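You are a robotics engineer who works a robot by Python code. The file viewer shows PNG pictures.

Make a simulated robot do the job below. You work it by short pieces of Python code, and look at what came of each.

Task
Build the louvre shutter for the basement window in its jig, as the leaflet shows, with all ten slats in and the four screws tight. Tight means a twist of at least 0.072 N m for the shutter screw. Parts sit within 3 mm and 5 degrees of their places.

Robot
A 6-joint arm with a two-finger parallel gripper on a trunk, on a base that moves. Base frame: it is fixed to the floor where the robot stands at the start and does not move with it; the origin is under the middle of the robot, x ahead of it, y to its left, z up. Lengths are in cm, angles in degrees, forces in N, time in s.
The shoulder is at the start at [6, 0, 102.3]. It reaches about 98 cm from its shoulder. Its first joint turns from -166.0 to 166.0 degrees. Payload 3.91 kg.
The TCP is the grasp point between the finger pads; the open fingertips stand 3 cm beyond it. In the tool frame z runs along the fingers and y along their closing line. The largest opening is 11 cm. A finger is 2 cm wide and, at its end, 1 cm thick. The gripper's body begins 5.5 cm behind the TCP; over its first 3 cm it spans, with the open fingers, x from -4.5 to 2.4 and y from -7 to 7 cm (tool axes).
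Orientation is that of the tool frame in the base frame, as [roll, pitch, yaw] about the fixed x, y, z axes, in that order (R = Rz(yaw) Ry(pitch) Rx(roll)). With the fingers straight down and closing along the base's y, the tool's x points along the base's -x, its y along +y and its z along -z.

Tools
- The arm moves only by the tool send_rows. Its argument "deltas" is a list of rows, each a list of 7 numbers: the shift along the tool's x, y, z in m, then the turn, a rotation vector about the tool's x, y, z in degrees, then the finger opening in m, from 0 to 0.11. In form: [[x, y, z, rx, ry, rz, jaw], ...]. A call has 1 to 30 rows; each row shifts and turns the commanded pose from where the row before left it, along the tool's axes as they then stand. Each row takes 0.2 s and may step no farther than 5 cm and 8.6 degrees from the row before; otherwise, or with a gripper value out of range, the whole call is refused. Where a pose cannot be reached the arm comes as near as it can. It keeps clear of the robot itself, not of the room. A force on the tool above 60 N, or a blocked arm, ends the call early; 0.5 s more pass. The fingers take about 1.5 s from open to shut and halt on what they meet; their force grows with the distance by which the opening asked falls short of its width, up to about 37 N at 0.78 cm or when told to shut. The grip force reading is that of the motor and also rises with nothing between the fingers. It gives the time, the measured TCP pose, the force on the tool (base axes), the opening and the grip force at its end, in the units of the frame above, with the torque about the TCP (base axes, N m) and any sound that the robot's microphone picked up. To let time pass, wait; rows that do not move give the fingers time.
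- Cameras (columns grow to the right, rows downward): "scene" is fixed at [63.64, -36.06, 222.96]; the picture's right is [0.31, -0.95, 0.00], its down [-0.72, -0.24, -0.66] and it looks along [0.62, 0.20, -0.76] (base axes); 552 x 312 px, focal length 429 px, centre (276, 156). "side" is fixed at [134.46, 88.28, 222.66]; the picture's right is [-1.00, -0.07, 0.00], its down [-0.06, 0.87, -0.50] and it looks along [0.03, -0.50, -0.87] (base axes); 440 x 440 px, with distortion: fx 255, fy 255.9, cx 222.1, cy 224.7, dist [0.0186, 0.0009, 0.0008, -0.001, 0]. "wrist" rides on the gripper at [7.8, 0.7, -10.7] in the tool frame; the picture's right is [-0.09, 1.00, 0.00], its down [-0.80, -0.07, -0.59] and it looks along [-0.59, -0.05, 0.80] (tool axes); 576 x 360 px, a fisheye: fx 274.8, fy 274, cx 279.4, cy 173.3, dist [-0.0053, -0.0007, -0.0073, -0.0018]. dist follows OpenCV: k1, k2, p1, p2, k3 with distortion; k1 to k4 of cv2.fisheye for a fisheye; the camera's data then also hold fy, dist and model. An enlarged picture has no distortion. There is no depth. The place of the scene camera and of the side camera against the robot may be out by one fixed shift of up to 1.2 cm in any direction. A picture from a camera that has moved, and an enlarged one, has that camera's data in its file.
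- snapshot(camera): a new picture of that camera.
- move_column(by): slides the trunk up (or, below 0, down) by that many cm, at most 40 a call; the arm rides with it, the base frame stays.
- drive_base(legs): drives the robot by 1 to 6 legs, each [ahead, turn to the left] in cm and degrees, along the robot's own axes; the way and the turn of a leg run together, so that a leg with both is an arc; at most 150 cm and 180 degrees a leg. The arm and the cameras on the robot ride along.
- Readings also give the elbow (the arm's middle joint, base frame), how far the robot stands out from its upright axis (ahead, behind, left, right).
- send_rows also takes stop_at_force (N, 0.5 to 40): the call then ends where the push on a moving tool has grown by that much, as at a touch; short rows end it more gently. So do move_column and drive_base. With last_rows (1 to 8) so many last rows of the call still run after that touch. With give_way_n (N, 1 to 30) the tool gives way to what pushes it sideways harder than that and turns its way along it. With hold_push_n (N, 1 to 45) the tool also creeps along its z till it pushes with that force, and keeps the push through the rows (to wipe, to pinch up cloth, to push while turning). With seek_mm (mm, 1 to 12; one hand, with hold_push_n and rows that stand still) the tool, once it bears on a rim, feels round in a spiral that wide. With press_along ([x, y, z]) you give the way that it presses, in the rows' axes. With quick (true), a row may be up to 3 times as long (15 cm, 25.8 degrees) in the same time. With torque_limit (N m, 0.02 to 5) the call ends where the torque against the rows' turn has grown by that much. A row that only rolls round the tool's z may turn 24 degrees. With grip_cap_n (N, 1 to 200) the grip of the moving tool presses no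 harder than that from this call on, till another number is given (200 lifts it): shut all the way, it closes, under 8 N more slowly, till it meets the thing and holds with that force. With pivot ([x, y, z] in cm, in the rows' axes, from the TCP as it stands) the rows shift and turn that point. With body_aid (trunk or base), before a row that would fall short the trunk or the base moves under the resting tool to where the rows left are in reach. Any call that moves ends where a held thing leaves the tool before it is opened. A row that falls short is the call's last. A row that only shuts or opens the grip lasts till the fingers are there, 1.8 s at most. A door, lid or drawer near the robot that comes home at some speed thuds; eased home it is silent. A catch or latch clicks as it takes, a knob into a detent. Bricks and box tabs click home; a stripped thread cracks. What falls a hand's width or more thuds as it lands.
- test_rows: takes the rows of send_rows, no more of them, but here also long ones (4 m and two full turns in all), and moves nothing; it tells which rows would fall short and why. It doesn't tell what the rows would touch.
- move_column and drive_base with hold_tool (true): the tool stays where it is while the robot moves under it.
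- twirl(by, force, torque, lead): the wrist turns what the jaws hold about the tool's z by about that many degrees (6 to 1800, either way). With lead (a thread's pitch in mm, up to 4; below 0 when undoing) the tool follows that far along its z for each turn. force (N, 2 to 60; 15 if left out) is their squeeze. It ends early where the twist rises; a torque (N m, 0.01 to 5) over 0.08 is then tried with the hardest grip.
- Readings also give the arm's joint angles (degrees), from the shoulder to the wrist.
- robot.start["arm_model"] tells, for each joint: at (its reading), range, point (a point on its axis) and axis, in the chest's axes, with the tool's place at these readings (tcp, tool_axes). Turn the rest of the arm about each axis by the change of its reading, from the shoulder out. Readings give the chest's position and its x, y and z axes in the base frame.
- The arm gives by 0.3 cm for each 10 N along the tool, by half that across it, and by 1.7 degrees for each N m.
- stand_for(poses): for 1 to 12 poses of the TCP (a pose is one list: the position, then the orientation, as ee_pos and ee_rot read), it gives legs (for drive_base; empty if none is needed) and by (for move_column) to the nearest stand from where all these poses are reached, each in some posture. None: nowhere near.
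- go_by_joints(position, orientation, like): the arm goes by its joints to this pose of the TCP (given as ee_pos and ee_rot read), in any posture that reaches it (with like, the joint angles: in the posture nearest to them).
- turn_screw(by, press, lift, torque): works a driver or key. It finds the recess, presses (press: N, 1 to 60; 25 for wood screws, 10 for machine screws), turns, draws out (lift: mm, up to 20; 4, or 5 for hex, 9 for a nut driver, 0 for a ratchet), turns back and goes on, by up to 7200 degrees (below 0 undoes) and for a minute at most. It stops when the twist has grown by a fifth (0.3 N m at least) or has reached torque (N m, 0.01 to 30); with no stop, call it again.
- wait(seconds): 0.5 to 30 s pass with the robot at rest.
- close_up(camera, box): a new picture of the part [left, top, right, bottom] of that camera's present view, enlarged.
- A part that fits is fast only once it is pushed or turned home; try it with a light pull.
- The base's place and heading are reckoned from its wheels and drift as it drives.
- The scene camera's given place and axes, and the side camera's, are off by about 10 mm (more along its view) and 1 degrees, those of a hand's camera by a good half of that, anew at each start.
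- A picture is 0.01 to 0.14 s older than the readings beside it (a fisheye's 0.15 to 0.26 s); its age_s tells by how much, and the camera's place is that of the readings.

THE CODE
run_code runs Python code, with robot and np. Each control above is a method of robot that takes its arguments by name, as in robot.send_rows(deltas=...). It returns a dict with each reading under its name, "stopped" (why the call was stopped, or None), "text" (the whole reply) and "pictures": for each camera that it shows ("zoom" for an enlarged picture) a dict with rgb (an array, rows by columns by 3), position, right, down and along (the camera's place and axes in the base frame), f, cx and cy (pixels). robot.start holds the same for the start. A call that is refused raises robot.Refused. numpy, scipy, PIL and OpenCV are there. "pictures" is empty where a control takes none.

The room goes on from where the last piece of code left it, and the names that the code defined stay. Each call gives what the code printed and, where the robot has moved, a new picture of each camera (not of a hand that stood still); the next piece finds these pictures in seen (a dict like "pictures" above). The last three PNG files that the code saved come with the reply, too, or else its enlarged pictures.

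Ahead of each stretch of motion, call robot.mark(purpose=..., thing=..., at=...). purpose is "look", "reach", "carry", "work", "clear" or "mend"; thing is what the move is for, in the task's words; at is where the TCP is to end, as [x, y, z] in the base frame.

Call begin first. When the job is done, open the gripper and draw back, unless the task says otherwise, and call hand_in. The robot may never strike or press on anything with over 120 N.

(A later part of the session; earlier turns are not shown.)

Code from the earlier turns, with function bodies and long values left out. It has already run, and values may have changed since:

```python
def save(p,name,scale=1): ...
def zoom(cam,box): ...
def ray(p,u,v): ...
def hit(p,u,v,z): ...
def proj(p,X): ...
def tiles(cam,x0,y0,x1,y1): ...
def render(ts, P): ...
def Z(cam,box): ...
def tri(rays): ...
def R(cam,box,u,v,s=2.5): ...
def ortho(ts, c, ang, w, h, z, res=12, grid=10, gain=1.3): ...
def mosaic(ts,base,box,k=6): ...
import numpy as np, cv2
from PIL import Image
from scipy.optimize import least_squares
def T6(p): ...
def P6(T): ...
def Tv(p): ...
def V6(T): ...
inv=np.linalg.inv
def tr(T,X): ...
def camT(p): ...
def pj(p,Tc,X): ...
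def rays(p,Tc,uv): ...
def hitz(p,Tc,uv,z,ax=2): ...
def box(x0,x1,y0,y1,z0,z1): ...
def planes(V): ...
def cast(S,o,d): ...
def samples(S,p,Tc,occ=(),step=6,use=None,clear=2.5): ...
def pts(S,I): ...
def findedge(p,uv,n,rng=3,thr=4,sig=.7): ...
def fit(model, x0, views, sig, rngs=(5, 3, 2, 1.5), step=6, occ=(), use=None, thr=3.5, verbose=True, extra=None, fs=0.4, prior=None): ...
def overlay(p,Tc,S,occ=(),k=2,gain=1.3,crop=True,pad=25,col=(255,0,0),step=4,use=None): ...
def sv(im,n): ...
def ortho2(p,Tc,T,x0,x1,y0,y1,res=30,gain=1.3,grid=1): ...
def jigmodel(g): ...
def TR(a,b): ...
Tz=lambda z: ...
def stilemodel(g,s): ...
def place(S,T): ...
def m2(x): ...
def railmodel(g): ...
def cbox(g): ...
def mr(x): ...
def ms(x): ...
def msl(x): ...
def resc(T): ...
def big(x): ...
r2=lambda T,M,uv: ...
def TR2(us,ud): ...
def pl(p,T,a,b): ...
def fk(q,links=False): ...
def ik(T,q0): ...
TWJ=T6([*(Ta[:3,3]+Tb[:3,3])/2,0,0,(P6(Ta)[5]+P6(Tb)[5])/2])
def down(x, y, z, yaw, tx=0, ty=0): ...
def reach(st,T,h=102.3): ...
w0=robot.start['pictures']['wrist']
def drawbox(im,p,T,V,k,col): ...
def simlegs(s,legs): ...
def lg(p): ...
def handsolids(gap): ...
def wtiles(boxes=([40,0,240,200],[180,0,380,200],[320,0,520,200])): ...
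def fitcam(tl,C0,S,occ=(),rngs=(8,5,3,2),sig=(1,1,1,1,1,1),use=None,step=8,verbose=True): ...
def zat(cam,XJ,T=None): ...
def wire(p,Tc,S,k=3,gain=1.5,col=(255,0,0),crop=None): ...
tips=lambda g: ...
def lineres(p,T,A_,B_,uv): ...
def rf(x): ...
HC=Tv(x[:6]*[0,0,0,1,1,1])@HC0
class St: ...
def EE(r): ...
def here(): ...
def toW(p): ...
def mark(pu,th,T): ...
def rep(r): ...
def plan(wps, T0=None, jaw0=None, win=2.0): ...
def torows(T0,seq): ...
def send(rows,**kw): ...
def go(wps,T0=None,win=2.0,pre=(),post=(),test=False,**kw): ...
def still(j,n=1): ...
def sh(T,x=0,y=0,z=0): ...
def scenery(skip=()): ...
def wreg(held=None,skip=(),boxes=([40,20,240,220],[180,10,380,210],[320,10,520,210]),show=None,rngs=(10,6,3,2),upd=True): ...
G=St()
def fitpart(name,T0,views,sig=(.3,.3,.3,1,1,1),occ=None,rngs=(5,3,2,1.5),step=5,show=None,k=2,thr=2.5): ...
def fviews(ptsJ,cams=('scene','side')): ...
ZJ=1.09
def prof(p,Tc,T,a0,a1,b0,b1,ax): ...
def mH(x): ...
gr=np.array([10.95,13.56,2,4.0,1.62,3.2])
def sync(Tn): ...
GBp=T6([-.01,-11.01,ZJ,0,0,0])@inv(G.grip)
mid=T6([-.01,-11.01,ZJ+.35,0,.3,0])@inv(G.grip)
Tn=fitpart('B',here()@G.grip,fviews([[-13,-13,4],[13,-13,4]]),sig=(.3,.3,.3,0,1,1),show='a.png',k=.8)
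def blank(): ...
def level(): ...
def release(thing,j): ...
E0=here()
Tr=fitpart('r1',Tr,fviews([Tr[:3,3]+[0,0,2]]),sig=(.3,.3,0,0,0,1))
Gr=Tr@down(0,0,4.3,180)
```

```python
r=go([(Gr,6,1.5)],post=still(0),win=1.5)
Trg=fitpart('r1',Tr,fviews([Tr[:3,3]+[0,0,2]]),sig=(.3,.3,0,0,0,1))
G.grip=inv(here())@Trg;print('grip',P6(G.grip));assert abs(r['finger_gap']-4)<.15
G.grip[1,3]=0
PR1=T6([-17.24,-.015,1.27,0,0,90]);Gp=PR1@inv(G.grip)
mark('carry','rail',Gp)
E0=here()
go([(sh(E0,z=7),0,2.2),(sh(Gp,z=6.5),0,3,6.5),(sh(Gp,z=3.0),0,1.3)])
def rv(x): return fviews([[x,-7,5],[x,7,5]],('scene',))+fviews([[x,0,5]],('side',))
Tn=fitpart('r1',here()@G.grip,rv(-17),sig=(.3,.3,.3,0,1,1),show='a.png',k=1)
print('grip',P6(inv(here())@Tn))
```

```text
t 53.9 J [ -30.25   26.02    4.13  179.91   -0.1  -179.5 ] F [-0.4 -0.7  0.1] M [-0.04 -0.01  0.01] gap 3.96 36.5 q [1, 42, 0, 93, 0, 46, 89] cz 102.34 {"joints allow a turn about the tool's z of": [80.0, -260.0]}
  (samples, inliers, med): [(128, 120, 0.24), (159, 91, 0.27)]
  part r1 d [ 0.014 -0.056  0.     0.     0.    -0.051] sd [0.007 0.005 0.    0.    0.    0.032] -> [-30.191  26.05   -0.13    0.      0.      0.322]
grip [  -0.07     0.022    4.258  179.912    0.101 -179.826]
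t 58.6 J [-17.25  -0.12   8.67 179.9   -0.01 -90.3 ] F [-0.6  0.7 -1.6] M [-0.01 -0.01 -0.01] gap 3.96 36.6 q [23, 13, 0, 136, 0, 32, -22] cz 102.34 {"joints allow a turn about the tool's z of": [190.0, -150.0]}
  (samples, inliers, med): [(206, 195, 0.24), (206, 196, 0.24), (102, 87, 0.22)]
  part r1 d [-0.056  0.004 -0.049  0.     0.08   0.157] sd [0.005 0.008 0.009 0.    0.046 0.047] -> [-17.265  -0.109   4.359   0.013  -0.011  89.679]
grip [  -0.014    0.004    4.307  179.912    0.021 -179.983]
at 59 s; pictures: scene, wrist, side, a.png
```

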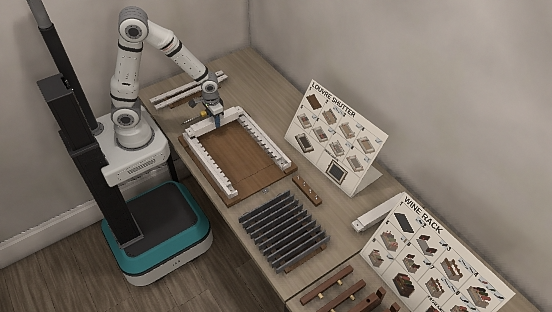

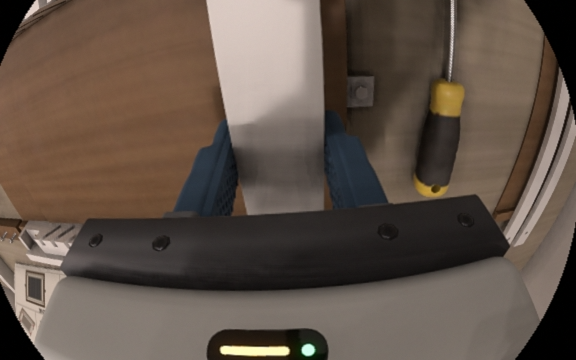

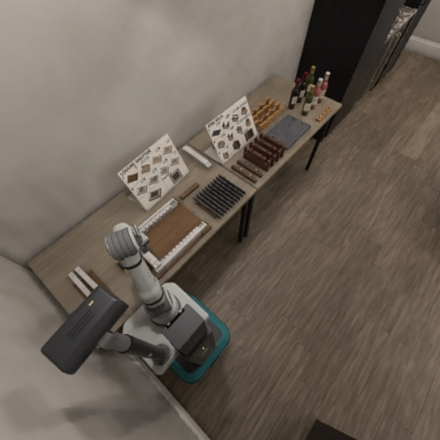

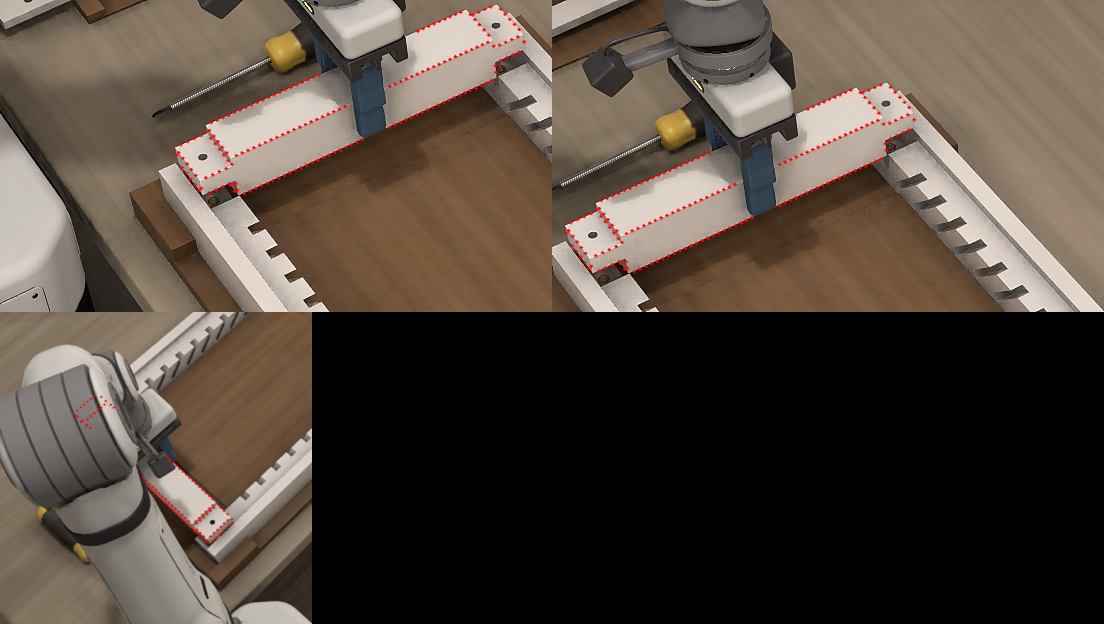

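```python
vs=rv(-17);occ=scenery(('r1',))+place(handsolids(4),here())
x,s=fit(lambda x:place(railmodel(x[:6]),Tn@Tv(x[6:])),np.r_[gr,np.zeros(6)],vs,[.05,.05,.05,.1,.1,.1,.1,.1,.1,0,.3,.3],rngs=(2,1.5),occ=occ,step=4);print(x)
Tn=Tn@Tv(x[6:]);gr=x[:6].copy()
for k_ in('r1','r2'): G.parts[k_]=(railmodel(gr),G.parts[k_][1])
print(P6(Tn))
G.grip=inv(here())@Tn;PR1[2,3]=2.89-gr[4];Gp=PR1@inv(G.grip)
go([(sh(Gp,z=2.6),0,.25,.3)],win=1)
Tn=fitpart('r1',here()@G.grip,rv(-17),sig=(.3,.3,.3,0,1,1));blank()
```

```text
(samples, inliers, med): [(258, 257, 0.03), (258, 256, 0.02), (124, 110, 0.19)]
[10.944 13.551  2.012  3.903  1.604  3.085  0.003 -0.006  0.09   0.    -0.073 -0.064]
[-17.259  -0.106   4.448   0.013  -0.083  89.615]
t 59.7 J [-17.28  -0.13   8.12 179.9   -0.01 -89.8 ] F [-0.1 -0.5 -1.9] M [ 0.02 -0.01  0.  ] gap 3.96 37.0 q [23, 13, 0, 136, 0, 31, -23] cz 102.34 {"joints allow a turn about the tool's z of": [190.0, -150.0]}
  (samples, inliers, med): [(209, 205, 0.03), (209, 205, 0.03), (104, 78, 0.24)]
  part r1 d [ 0.035 -0.024  0.041  0.    -0.079 -0.014] sd [0.006 0.008 0.009 0.    0.048 0.047] -> [-17.265  -0.081   3.94    0.013  -0.162  90.101]
at 60 s; pictures: scene, wrist, side, z.png
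```

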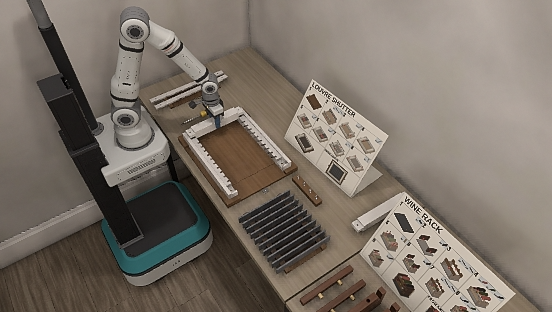

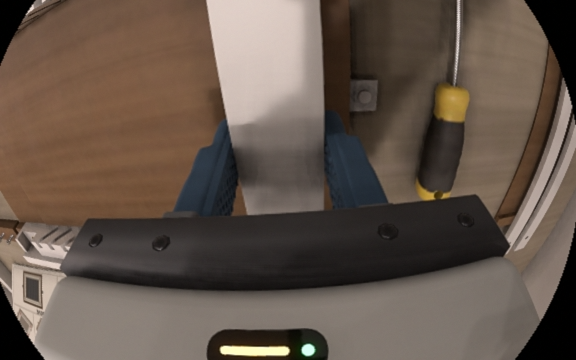

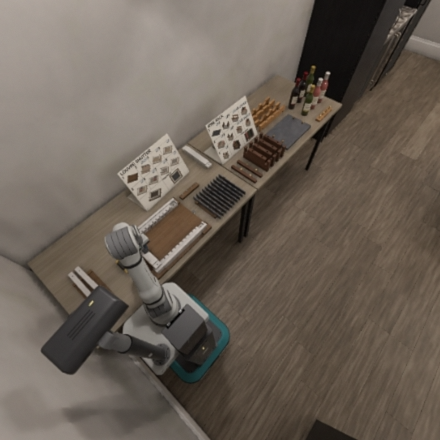

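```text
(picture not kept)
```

```python
G.grip=inv(here())@Tn;Gp=PR1@inv(G.grip)
r=go([(sh(Gp,z=2.6),0,.06,.1),(sh(Gp,z=2.0),0,.3),(sh(Gp,z=-.06),0,.4)],win=1,stop_at_force=6)
Tn=fitpart('r1',here()@G.grip,rv(-17),sig=(.3,.3,.3,0,1,1),show='a.png',k=.8)
```

```text
t 62.0 J [-17.28   0.02   6.9  179.7   -0.01 -89.8 ] F [-0.3 -0.8 -2.4] M [-0.04 -0.02  0.01] gap 3.96 36.9 q [23, 15, 0, 136, 1, 29, -23] cz 102.33 {'stopped': "stopped in row 9: the force on the tool changed by as much as was asked; the commanded pose now lies on the row's line, as far along as the tool got", "joints allow a turn about the tool's z of": [190.0, -150.0], 'stopped in row 9': "the force on the tool changed by as much as was asked; the commanded pose now lies on the row's line, as far along as the tool got"}
  (samples, inliers, med): [(180, 178, 0.03), (180, 179, 0.03), (89, 70, 0.21)]
  part r1 d [ 0.039  0.02  -0.079  0.    -2.917  0.033] sd [0.006 0.009 0.01  0.    0.058 0.054] -> [-17.295   0.108   2.641   0.212  -3.079  90.122]
at 62 s; pictures: scene, wrist, side, a.png
```

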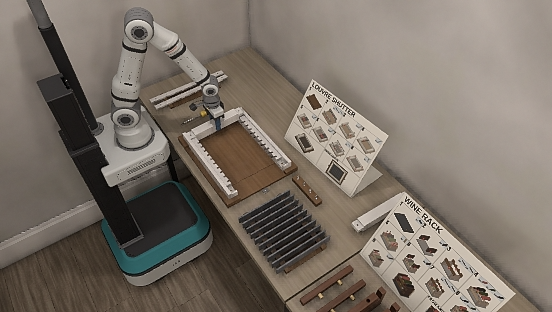

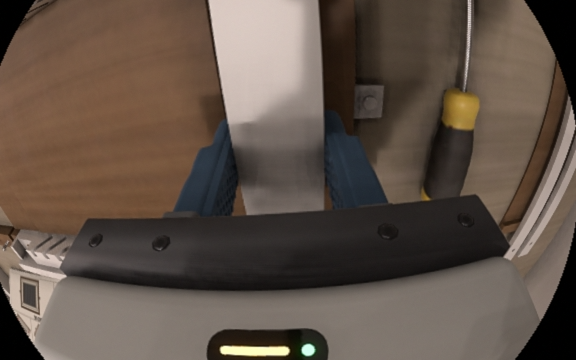

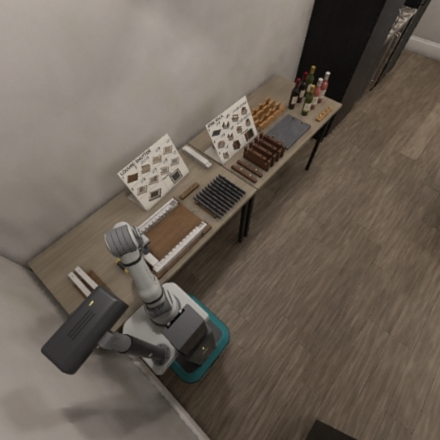

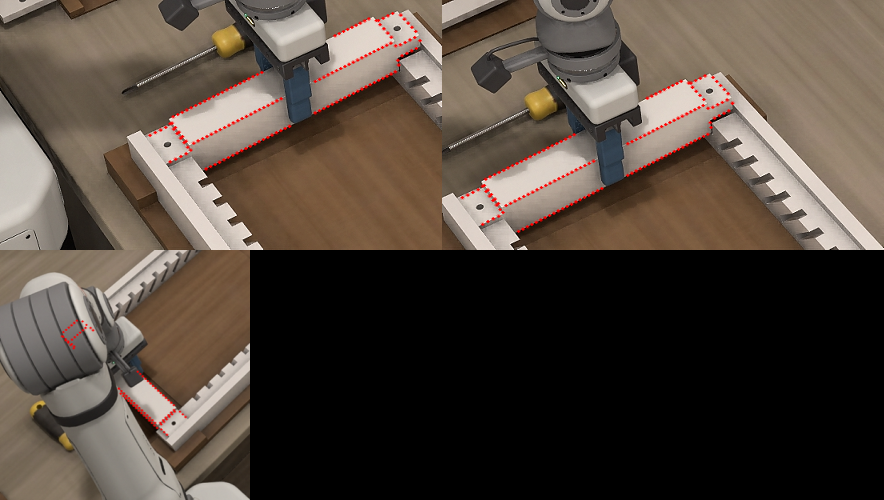

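```python
G.grip=inv(here())@Tn;gi=inv(G.grip)
mark('mend','rail',PR1@gi)
r=go([(T6([-17.24,.02,2.8,0,-1.3,90])@gi,0,.15,.6),(T6([-17.24,-.015,2.1,0,0,90])@gi,0,.25,.6),(sh(PR1@gi,z=-.05),0,.3)],win=1,stop_at_force=4)
Tn=fitpart('r1',here()@G.grip,rv(-17),sig=(.3,.3,.3,0,1,1),show='a.png',k=.8)
```

```text
t 63.6 J [ -17.31    0.08    6.85 -179.7    -2.01  -89.71] F [ 0.6 -0.5 -1.4] M [ 0.02 -0.04 -0.03] gap 3.96 37.0 q [22, 16, 0, 135, -2, 31, -20] cz 102.34 {'stopped': "stopped in row 5: the force on the tool changed by as much as was asked; the commanded pose now lies on the row's line, as far along as the tool got", "joints allow a turn about the tool's z of": [190.0, -150.0], 'stopped in row 5': "the force on the tool changed by as much as was asked; the commanded pose now lies on the row's line, as far along as the tool got"}
  (samples, inliers, med): [(190, 187, 0.03), (190, 186, 0.03), (97, 79, 0.25)]
  part r1 d [ 0.09  -0.066  0.158  0.     0.036 -0.004] sd [0.006 0.008 0.009 0.    0.05  0.049] -> [-17.217   0.11    2.75   -0.39   -1.043  90.247]
at 64 s; pictures: scene, wrist, side, a.png
```

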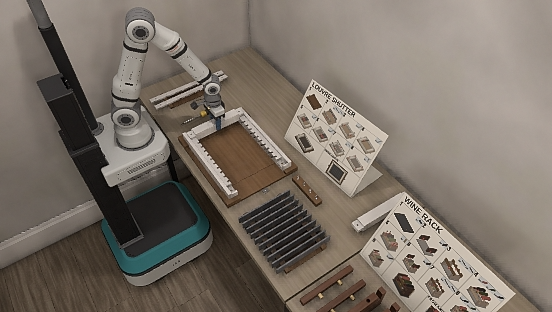

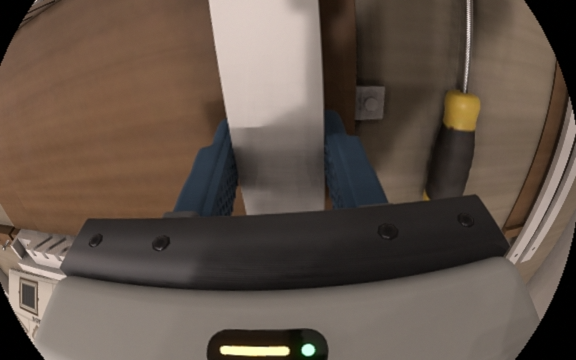

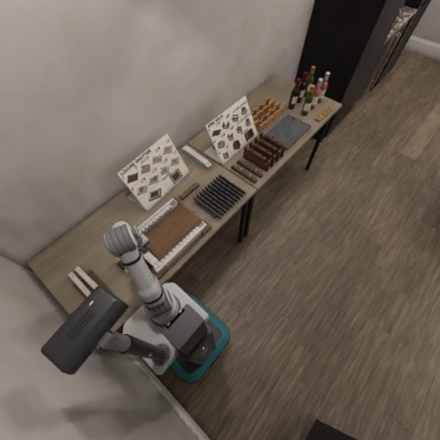

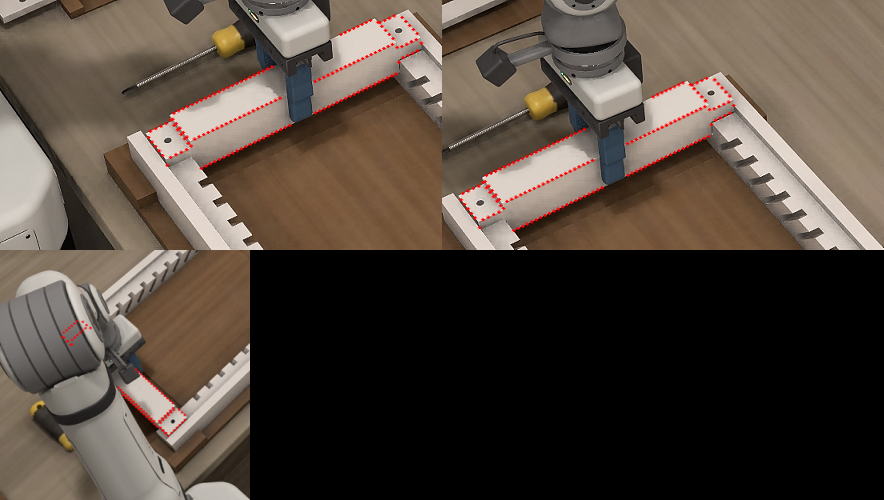

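```python
def refit_stiles():
    for k_,y_ in(('A',13),('B',-13)):
        G.parts[k_]=(G.parts[k_][0],fitpart(k_,G.parts[k_][1],fviews([[-13,y_,4],[13,y_,4]]),sig=(.3,.3,0,0,0,1),rngs=(2,1.5)))
G.parts['r1']=(G.parts['r1'][0],Tn);refit_stiles()
G.grip=inv(here())@Tn;gi=inv(G.grip)
r=go([(T6([-17.235,-.03,2.75,-.1,-.5,90.03])@gi,0,.08,.3)],win=1)
Tn=fitpart('r1',here()@G.grip,rv(-17),sig=(.3,.3,.3,0,1,1));blank()
```

```text
(samples, inliers, med): [(284, 258, 0.14), (349, 316, 0.15), (365, 266, 0.35), (391, 318, 0.18)]
  part A d [-0.014  0.065  0.     0.     0.    -0.034] sd [0.004 0.002 0.    0.    0.    0.011] -> [-0.054 11.063  1.09   0.    -0.003 -0.033]
  (samples, inliers, med): [(199, 195, 0.07), (243, 241, 0.07), (277, 277, 0.13), (294, 292, 0.13)]
  part B d [ 0.025 -0.004  0.     0.     0.     0.007] sd [0.005 0.002 0.    0.    0.    0.009] -> [ -0.01  -11.035   1.122  -0.     -0.034   0.014]
t 64.7 J [-17.22   0.01   6.9  179.8   -2.61 -90.11] F [ 1.1  0.4 -1.9] M [-0.02 -0.    0.11] gap 3.96 37.0 q [22, 16, 0, 135, -1, 32, -21] cz 102.34 {"joints allow a turn about the tool's z of": [190.0, -150.0]}
  (samples, inliers, med): [(179, 176, 0.02), (179, 177, 0.02), (87, 70, 0.28)]
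  part r1 d [-0.038  0.049 -0.081  0.    -0.077  0.022] sd [0.006 0.008 0.009 0.    0.052 0.051] -> [-17.214  -0.042   2.718   0.109  -0.52   89.841]
at 65 s; pictures: scene, wrist, side, z.png
```

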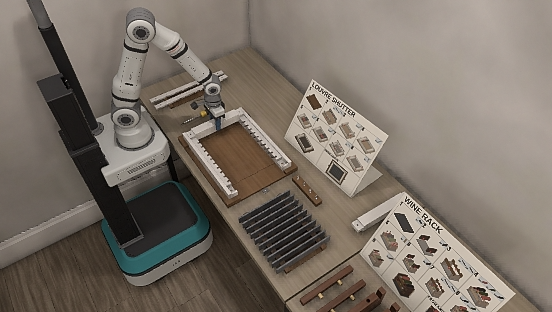

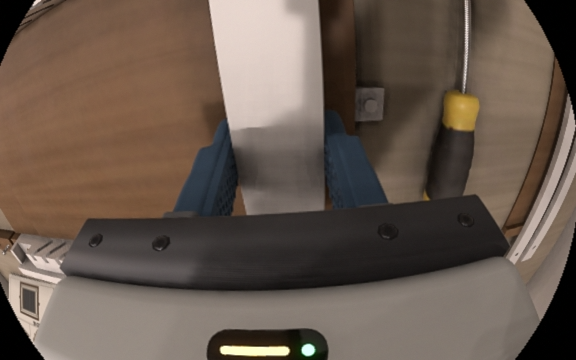

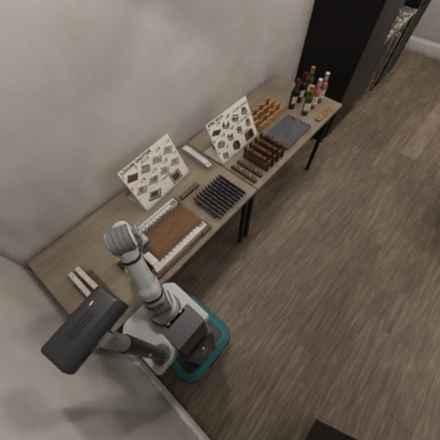

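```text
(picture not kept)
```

```python
G.grip=inv(here())@Tn;gi=inv(G.grip)
PR1=T6([-17.23,-.01,1.29,0,0,90.03])
mark('carry','rail',PR1@gi)
r=go([(T6([-17.23,-.03,2.72,0,-.3,90.03])@gi,0,.08,.2),(T6([-17.23,-.02,2.2,0,0,90.03])@gi,0,.2,.6),(sh(PR1@gi,z=-.05),0,.3)],win=1,stop_at_force=5)
Tn=fitpart('r1',here()@G.grip,rv(-17),sig=(.3,.3,.3,0,1,1),show='a.png',k=.8)
```

```text
t 66.7 J [-17.26   0.07   5.55 180.    -3.21 -90.01] F [-0.8  0.2  2. ] M [-0.   -0.09  0.07] gap 3.96 37.3 q [22, 18, 0, 135, -2, 30, -20] cz 102.35 {"joints allow a turn about the tool's z of": [190.0, -150.0]}
  (samples, inliers, med): [(156, 154, 0.05), (156, 155, 0.05), (77, 62, 0.14)]
  part r1 d [-0.012 -0.008 -0.001  0.    -0.017 -0.067] sd [0.006 0.008 0.009 0.    0.054 0.054] -> [-17.23   -0.042   1.368  -0.091   0.063  89.884]
at 67 s; pictures: scene, wrist, side, a.png
```

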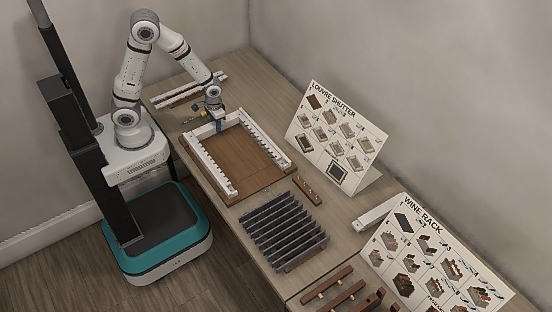

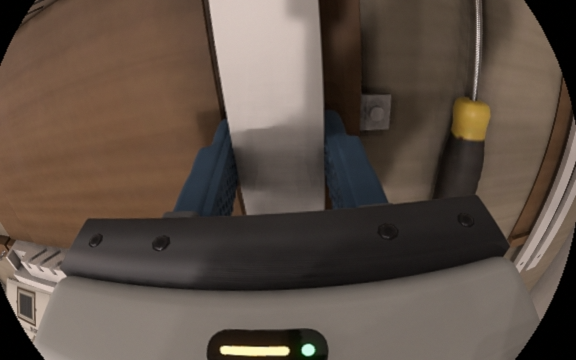

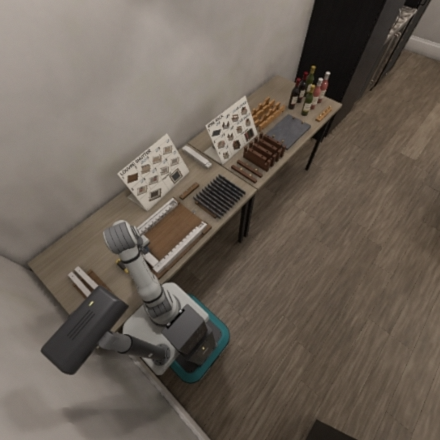

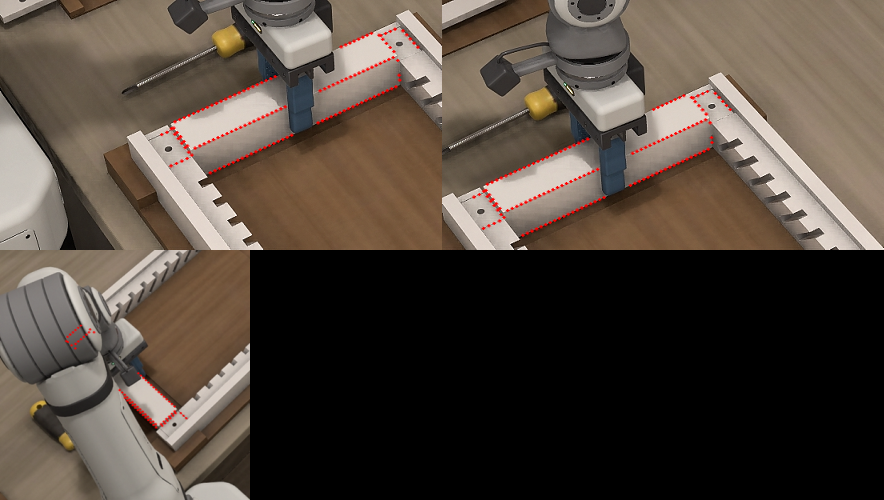

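```python
G.parts['r1']=(G.parts['r1'][0],T6([-17.23,-.04,1.37,0,0,89.9]))
release('rail',6.2)
E0=here();go([(sh(E0,z=6),6.2,2.2),(down(-14,2,16,-90),6.2,3)])
Tw0=inv(TWJ)@T6([38.76,-29.34,111.97,180,0,180])@HC
print('cabinet foot',hitz(w0,Tw0,np.array([[520,83],[545,50]],float),-82.2))
E=wreg(show='a.png')
def chest(): return P6(inv(G.TWJ)@T6([*G.r['chest position'],0,0,np.degrees(np.arctan2(G.r['chest axes'][0][1],G.r['chest axes'][0][0]))]))[[0,1,5]]
print(chest())
```

```text
t 67.9 J [-17.26   0.08   5.55 179.9   -3.31 -90.01] F [-1.6 -1.  -0.2] M [ 0.01 -0.   -0.02] gap 6.18 0.0 q [22, 18, 0, 134, -2, 30, -20] cz 102.34 {'mean force': [0.29, 0.12, -0.5], "joints allow a turn about the tool's z of": [190.0, -150.0]}
t 70.2 J [ -14.02    1.99   15.84 -179.7    -0.21  -90.  ] F [-0.6  0.  -0. ] M [0.   0.03 0.03] gap 6.18 0.1 q [26, 8, 0, 126, 0, 46, -25] cz 102.34 {"joints allow a turn about the tool's z of": [190.0, -140.0]}
cabinet foot [[  -9.869 -141.738  -82.2  ]
 [ -12.346 -176.19   -82.2  ]]
  (samples, inliers, med): [(232, 193, 0.34), (261, 200, 0.36), (443, 434, 0.2)]
  wreg shift [-0.04  -0.077 -0.032] turn [ 0.11  0.09 -0.13] sd [0.003 0.009 0.004 0.018 0.005 0.008] -> [ -14.06    1.92   15.81 -179.79   -0.1   -90.14]
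[-30.729 -38.585  90.107]
at 70 s; pictures: scene, wrist, side, a.png
```

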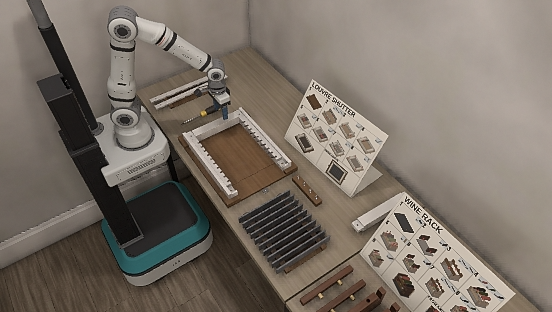

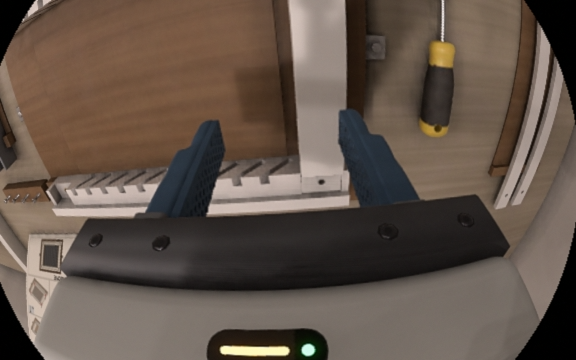

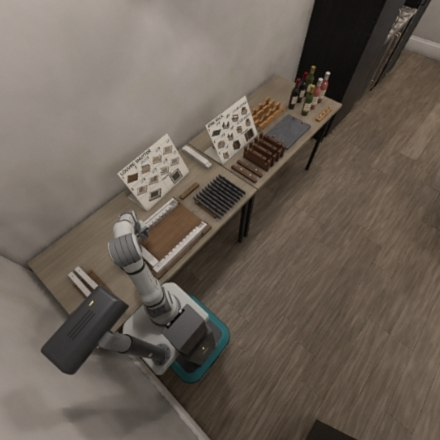

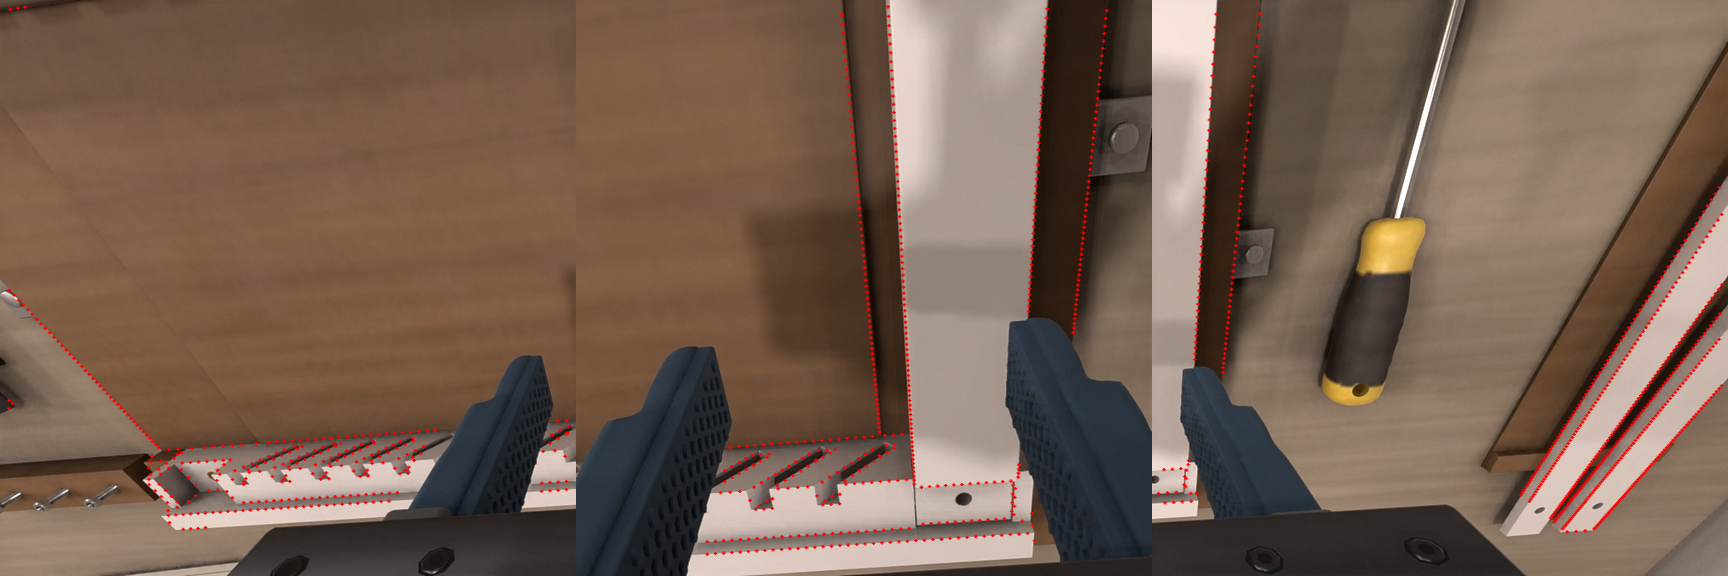

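```python
G2=G.parts['r2'][1]@down(0,0,4.3,180)
mark('reach','rail',G2)
r=rep(robot.drive_base(legs=[[-35.5,90],[-35.5,-90],[33,0]]))
print('odo',chest())
G.stand=2
sv(overlay(seen['wrist'],here()@HC,scenery(),k=2,crop=False),'a.png')
```

```text
t 80.4 J [  30.88  -12.9    15.69 -179.79    0.2   -90.84] F [ 0.5 -1.1 -0. ] M [-0.02  0.01 -0.02] gap 6.18 0.1 q [26, 8, 0, 126, 0, 45, -25] cz 102.24 {'cut short': 'leg 1, 2'}
odo [ 13.759 -53.279  89.475]
at 80 s; pictures: scene, wrist, side, a.png
```

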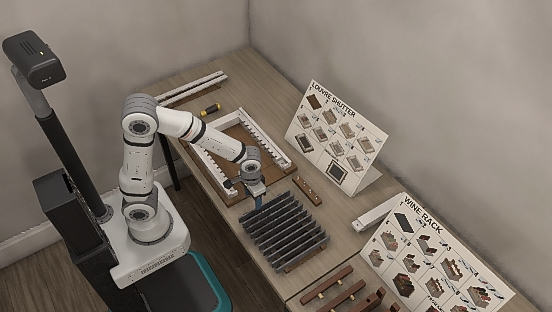

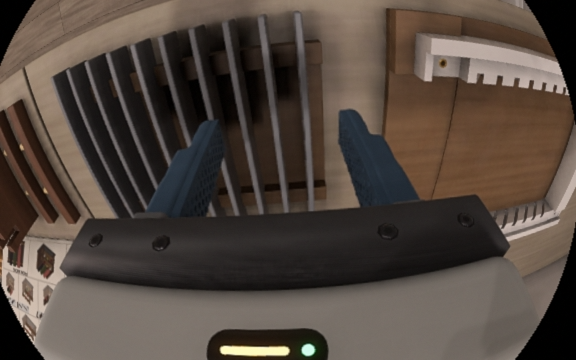

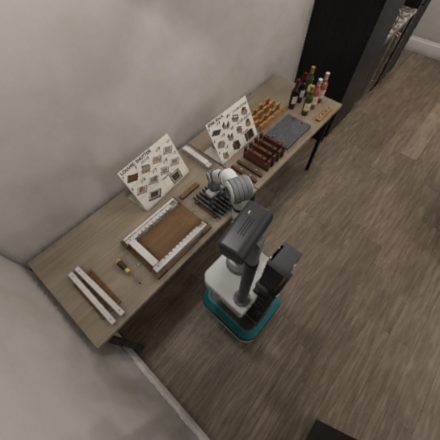

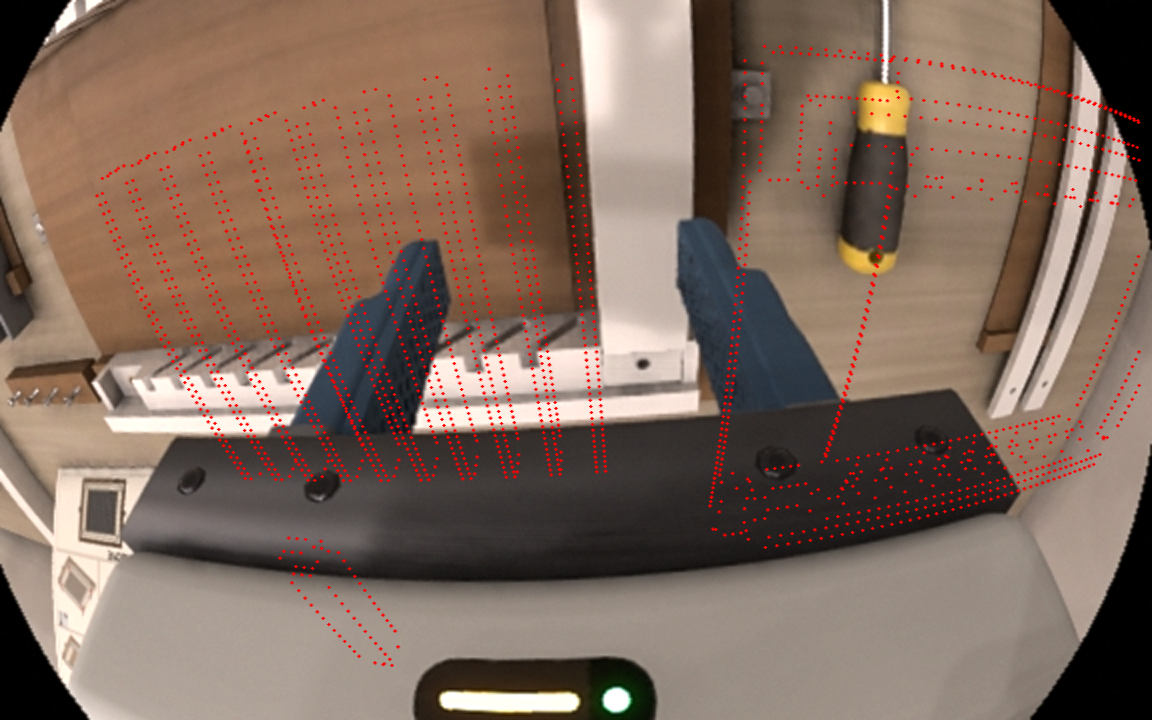

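```python
def planar(E,d): 
    T=T6([0,0,0,0,0,d[2]]);T[:3,3]=E[:3,3]-T[:3,:3]@E[:3,3]+[d[0],d[1],0];return T@E
def coarse(pairs,w):
    E0=here();X=np.array([p[0] for p in pairs],float);U=np.array([p[1] for p in pairs],float)
    so=least_squares(lambda d:(pj(w,planar(E0,d)@HC,X)-U).ravel(),np.zeros(3));print('coarse',so.x,so.fun)
    G.TWJ=EE(G.r)@inv(planar(E0,so.x))
coarse([((30.4,-16.8,3.77),(297,14)),((55.6,-16.8,3.77),(55,76)),((17.19,-12.33,2.9),(443,63))],seen['wrist'])
E=wreg(show='a.png');print(chest())
```

```text
coarse [ 1.455  1.51  -0.204] [ 1.498 -0.563 -3.355  1.284  0.091  0.353]
  (samples, inliers, med): [(420, 349, 0.27), (561, 359, 0.32), (328, 259, 0.22)]
  wreg shift [-0.002  0.03  -0.019] turn [-0.26  0.11 -0.06] sd [0.003 0.007 0.003 0.017 0.006 0.007] -> [  32.34  -11.36   15.67 -179.9    -0.06  -91.1 ]
[ 15.036 -51.638  89.211]
at 80 s; pictures: a.png
```

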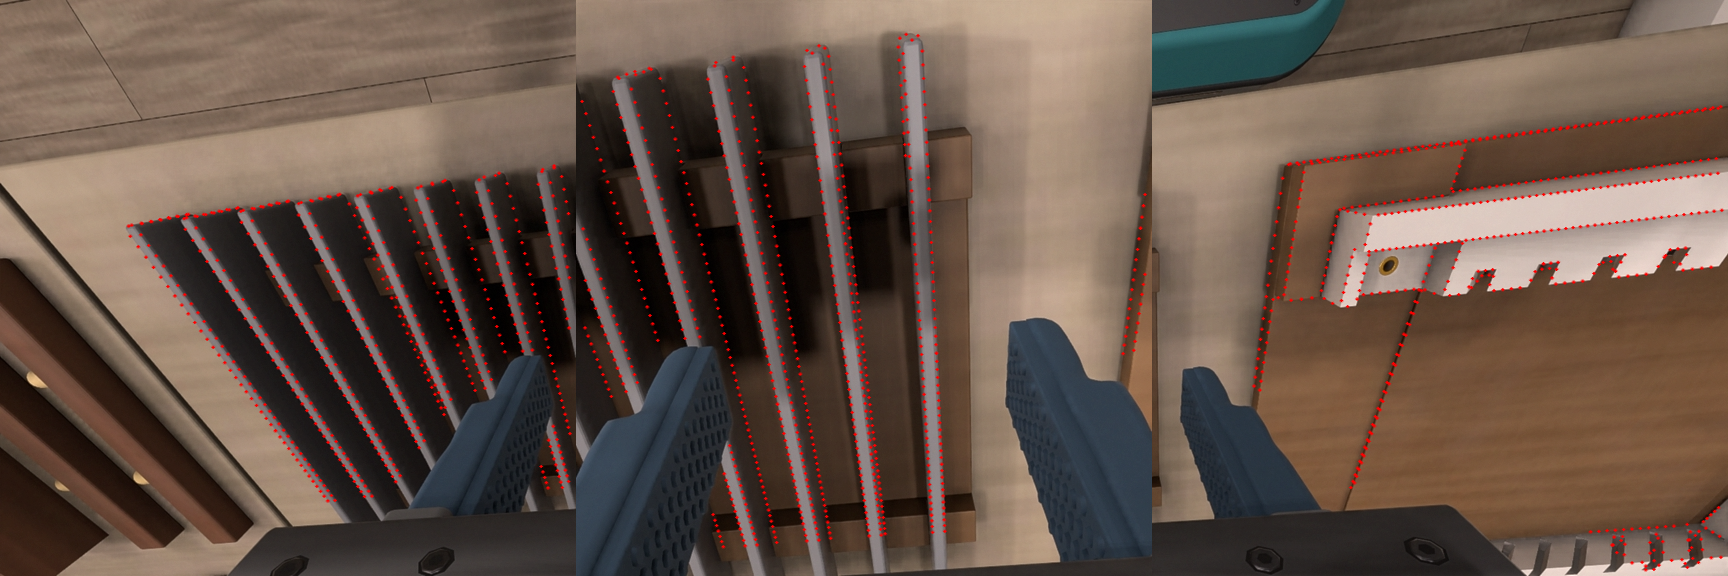

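```python
pz=zoom('wrist',[235,0,331,96]);Cz=G.C
sv(np.hstack([ortho2(pz,Cz,Tz(3.75),29.4,34.4,-17.6,-12.6,150,gain=2,grid=.5)]),'a.png')
for zc in(3.6,3.75):
    s_,pr=prof(pz,Cz,Tz(zc),29.9,30.9,-16,-14.5,0);print(zc,np.round(pr).astype(int))
    s_,pr=prof(pz,Cz,Tz(zc),-17.3,-16.5,30.3,30.5,1);print(zc,np.round(pr).astype(int))
print(P6(Cz))
r=rep(robot.drive_base(legs=[[13.0,0]]))
E=wreg();level();print(chest())
T2=fitpart('r2',G.parts['r2'][1],fviews([[58,30,2]]),sig=(.3,.3,.2,0,0,1));G.parts['r2']=(G.parts['r2'][0],T2)
for tl in(0,8,12):
    G2=T2@down(0,0,4.3,180,0,tl);print(tl,P6(G2),reach(chest(),G2),reach(chest(),sh(G2,z=5)),tr(G2,[0,0,-20.5]))
```

```text
3.6 [ 64  64  63  63  63  63  63  63  63  66  65  62  69  78  78  82  94 108 112 112 111 111 111 111 111 111 111 111 111 111 110 109 109 108 104 102  97  85  76
  67  64  63  59  57  55  47  41  43  43  43]
3.6 [114 114 113 112 112 112 111 109 108 106 102  99  91  84  83  80  80  80  79  75  78  83  91  92  93  96 103 111 112 112 112 112 112 112 112 112 112 112 112
 111]
3.75 [ 64  64  63  63  63  62  62  62  63  64  67  63  65  75  79  79  87 103 111 112 111 111 111 111 111 111 111 111 111 111 111 110 109 109 106 102  99  88  79
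  70  65  63  60  57  56  50  41  42  43  43]
3.75 [114 114 113 112 112 112 110 109 107 105 101  98  89  84  83  80  79  80  76  77  78  88  92  92  94  98 107 112 111 112 112 112 112 112 112 112 112 112 112
 112]
[ 31.586 -18.039  25.632 143.625   0.252 173.709]
t 82.1 J [  32.63    2.04   15.71 -179.9    -0.06  -91.  ] F [ 0.   0.3 -0. ] M [-0.01  0.    0.  ] gap 6.18 0.1 q [26, 8, 0, 126, 0, 45, -26] cz 102.26 {}
  (samples, inliers, med): [(1116, 951, 0.3), (868, 545, 0.45), (384, 337, 0.19)]
  wreg shift [-0.087 -0.301  0.101] turn [ 0.11  0.01 -0.12] sd [0.003 0.007 0.004 0.015 0.006 0.006] -> [  32.54    1.74   15.81 -179.91    0.05  -91.12]
[ 15.15  -38.663  89.123]
  (samples, inliers, med): [(278, 217, 0.26), (126, 60, 0.16)]
  part r2 d [ 0.004 -0.015  0.115  0.     0.    -0.063] sd [0.008 0.005 0.011 0.    0.    0.024] -> [58.076 30.726 -0.015  0.     0.    88.23 ]
0 [  58.076   30.726    4.285 -180.       0.     -91.77 ] (array([ 33.,  74.,   0.,  27.,   0.,  80., -32.]), np.float64(0.0), np.float64(76.7)) (array([ 33.,  73.,   0.,  20.,   0.,  87., -32.]), np.float64(0.0), np.float64(77.1)) [58.076 30.726 24.785]
8 [  58.076   30.726    4.285 -180.      -8.     -91.77 ] (array([ 32.,  81.,   0.,  11.,  -4.,  93., -31.]), np.float64(1.42), np.float64(79.1)) (array([ 32.,  78.,   0.,  11.,  -4.,  96., -31.]), np.float64(1.8), np.float64(79.5)) [58.164 33.578 24.586]
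12 [  58.076   30.726    4.285 -180.     -12.     -91.77 ] (array([ 32.,  81.,   0.,  11.,  -6.,  95., -31.]), np.float64(2.42), np.float64(80.3)) (array([ 32.,  78.,   0.,  11.,  -6.,  98., -31.]), np.float64(2.78), np.float64(80.7)) [58.208 34.987 24.337]
at 82 s; pictures: scene, wrist, side, a.png
```

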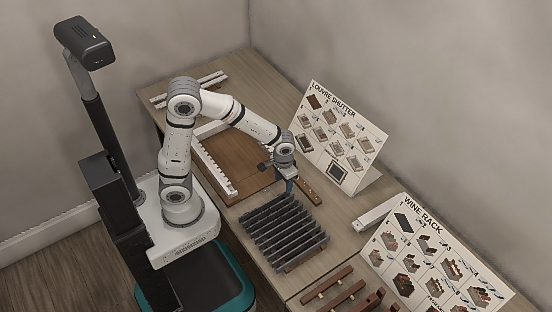

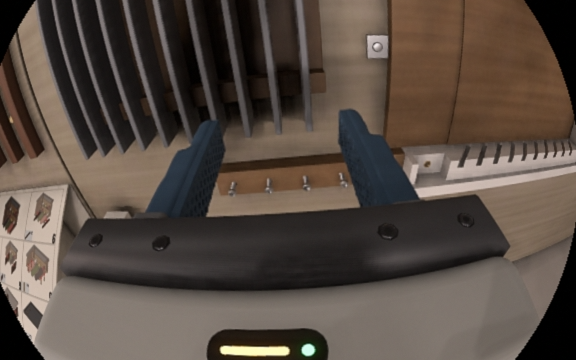

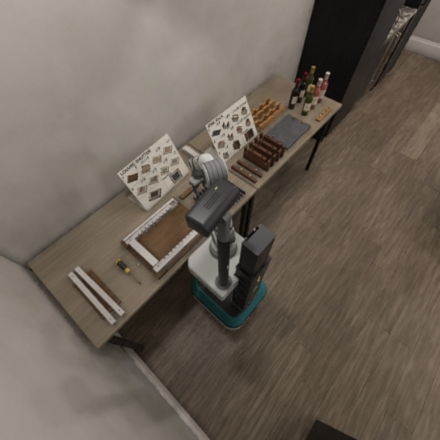

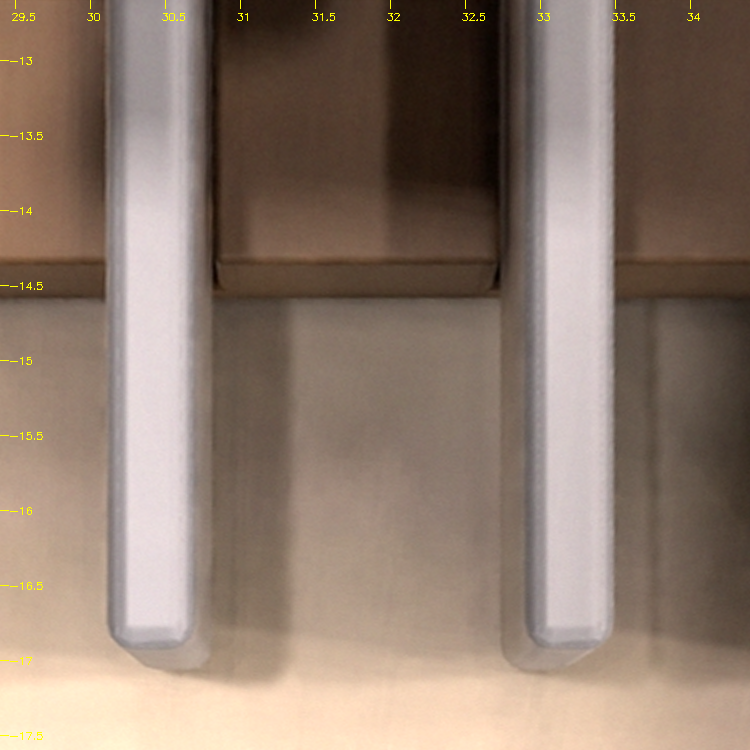

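```python
G2=T2@down(0,0,4.3,180,0,-4);print(reach(chest(),G2),reach(chest(),sh(G2,z=5)))
wps=[(down(54,11,15,-91.5,0,-3),5.8,3.2),(sh(G2,x=-.4,y=-2.5,z=6.5),5.8,3),(sh(G2,z=4.6),5.8,1.5)]
go(wps,test=True)
mark('reach','rail',G2)
go(wps)
E=wreg(show='a.png',upd=False)
```

```text
(array([ 34.,  69.,   0.,  37.,   2.,  71., -34.]), np.float64(0.0), np.float64(75.5)) (array([ 34.,  67.,   0.,  33.,   2.,  77., -33.]), np.float64(0.0), np.float64(75.9))
18 rows; every row is in reach
t 86.1 J [ 58.18  30.65   8.76 179.8    3.7  -91.72] F [-0.6 -0.9  0.5] M [-0.02  0.03 -0.01] gap 5.85 0.1 q [34, 67, 0, 34, 2, 76, -34] cz 102.35 {"joints allow a turn about the tool's z of": [200.0, -130.0]}
  (samples, inliers, med): [(19, 19, 0.05), (125, 125, 0.08), (0, 0, None)]
  wreg shift [-0.088 -0.037  0.085] turn [-0.24  0.02  0.07] sd [0.11  0.381 0.321 0.111 0.299 0.251] -> [ 58.09  30.61   8.84 179.79   3.46 -91.65]
at 86 s; pictures: scene, wrist, side, a.png
```

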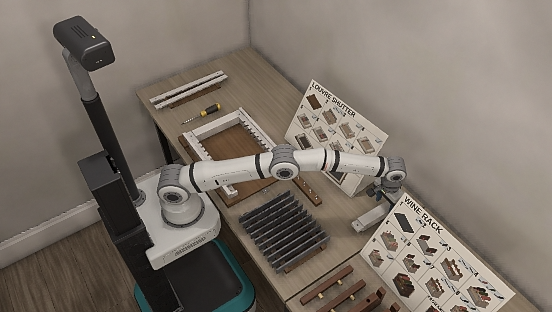

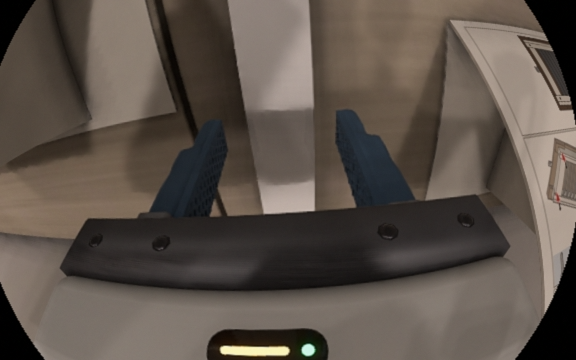

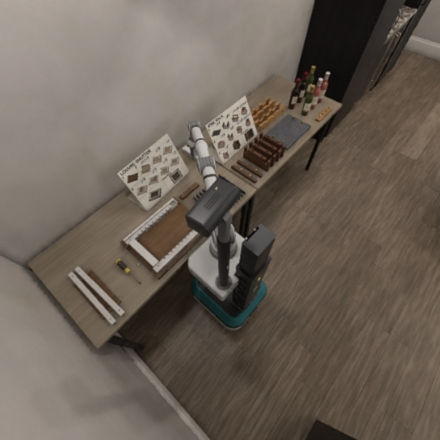

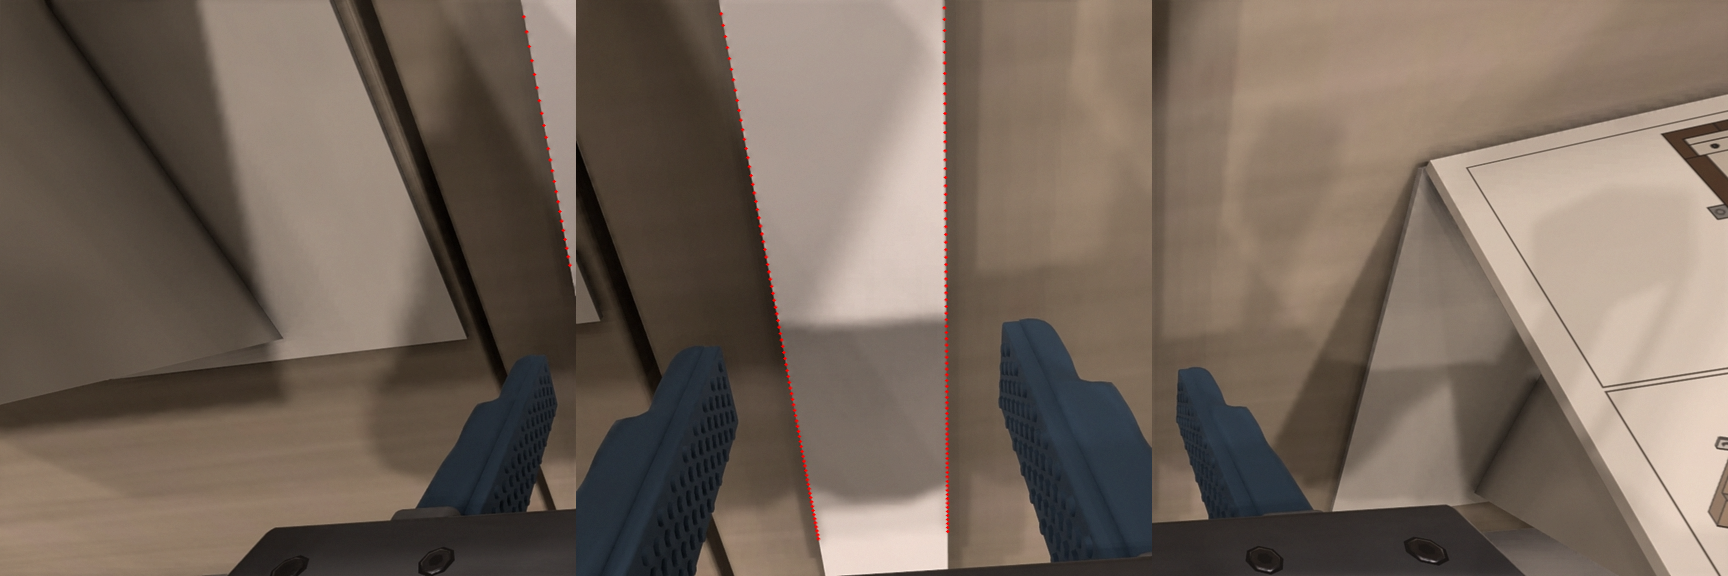

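```python
G.regs.pop()
G.TWJ=EE(G.r)@inv(sh(here(),x=-.08))
r=go([(G2,5.8,1.5)],post=still(0),win=1.5);assert abs(r['finger_gap']-4)<.15
G.grip=inv(here())@T2;print('grip',P6(G.grip));G.grip[1,3]=0
refit_stiles()
xa,xb=G.parts['A'][1][0,3],G.parts['B'][1][0,3]
ya,yb=tr(G.parts['A'][1],[17.2,0,0])[1],tr(G.parts['B'][1],[17.2,0,0])[1]
PR2=T6([17.205+(xa+xb)/2,(ya+yb)/2,1.34,0,0,90-np.degrees((xa-xb)/24.6)]);print(P6(PR2))
gi=inv(G.grip);E0=here()
wps=[(sh(E0,x=-.3,y=-.6,z=4),0,1.8),(T6([57,22,7.5,0,0,88.5])@gi,0,3),(T6([53,6,7.5,0,0,89])@gi,0,3.3),(sh(PR2,x=3,z=6.4)@gi,0,3.3),(sh(PR2,z=6)@gi,0,2),(sh(PR2,z=3.3)@gi,0,1.0)]
go(wps,test=True)
mark('carry','rail',PR2@gi)
go(wps)
Tn=fitpart('r2',here()@G.grip,rv(17),sig=(.3,.3,.3,0,1,1),show='a.png',k=.8)
```

```text
t 88.9 J [  57.96   30.8     4.37 -179.7     4.    -91.62] F [ 0.4 -0.4 -0.1] M [-0.03 -0.01  0.01] gap 3.99 37.1 q [34, 69, 0, 37, 2, 71, -34] cz 102.35 {"joints allow a turn about the tool's z of": [200.0, -130.0]}
grip [   0.371   -0.092    4.366 -179.71    -4.001 -179.871]
  (samples, inliers, med): [(295, 273, 0.15), (349, 202, 0.21), (418, 332, 0.31), (437, 371, 0.18)]
  part A d [0.053 0.007 0.    0.    0.    0.033] sd [0.005 0.002 0.    0.    0.    0.012] -> [-0.    11.07   1.09   0.    -0.003 -0.   ]
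  (samples, inliers, med): [(202, 154, 0.07), (243, 92, 0.1), (275, 222, 0.13), (294, 205, 0.14)]
  part B d [-0.022 -0.     0.     0.     0.     0.002] sd [0.005 0.002 0.    0.    0.    0.01 ] -> [ -0.032 -11.035   1.122  -0.     -0.034   0.015]
[17.189  0.019  1.34   0.     0.    89.927]
27 rows; every row is in reach
t 94.6 J [ 16.98   0.05   9.09 179.8    4.   -90.32] F [-0.2 -0.1 -2.1] M [-0.02  0.01  0.01] gap 3.99 37.1 q [3, 8, 0, 141, 1, 26, -4] cz 102.35 {"joints allow a turn about the tool's z of": [170.0, -170.0]}
  (samples, inliers, med): [(207, 205, 0.07), (220, 217, 0.07), (111, 34, 0.1)]
  part r2 d [ 0.062 -0.154  0.057  0.     0.093  0.21 ] sd [0.011 0.012 0.017 0.    0.064 0.046] -> [17.119  0.042  4.761  0.499  0.093 89.776]
at 95 s; pictures: scene, wrist, side, a.png
```

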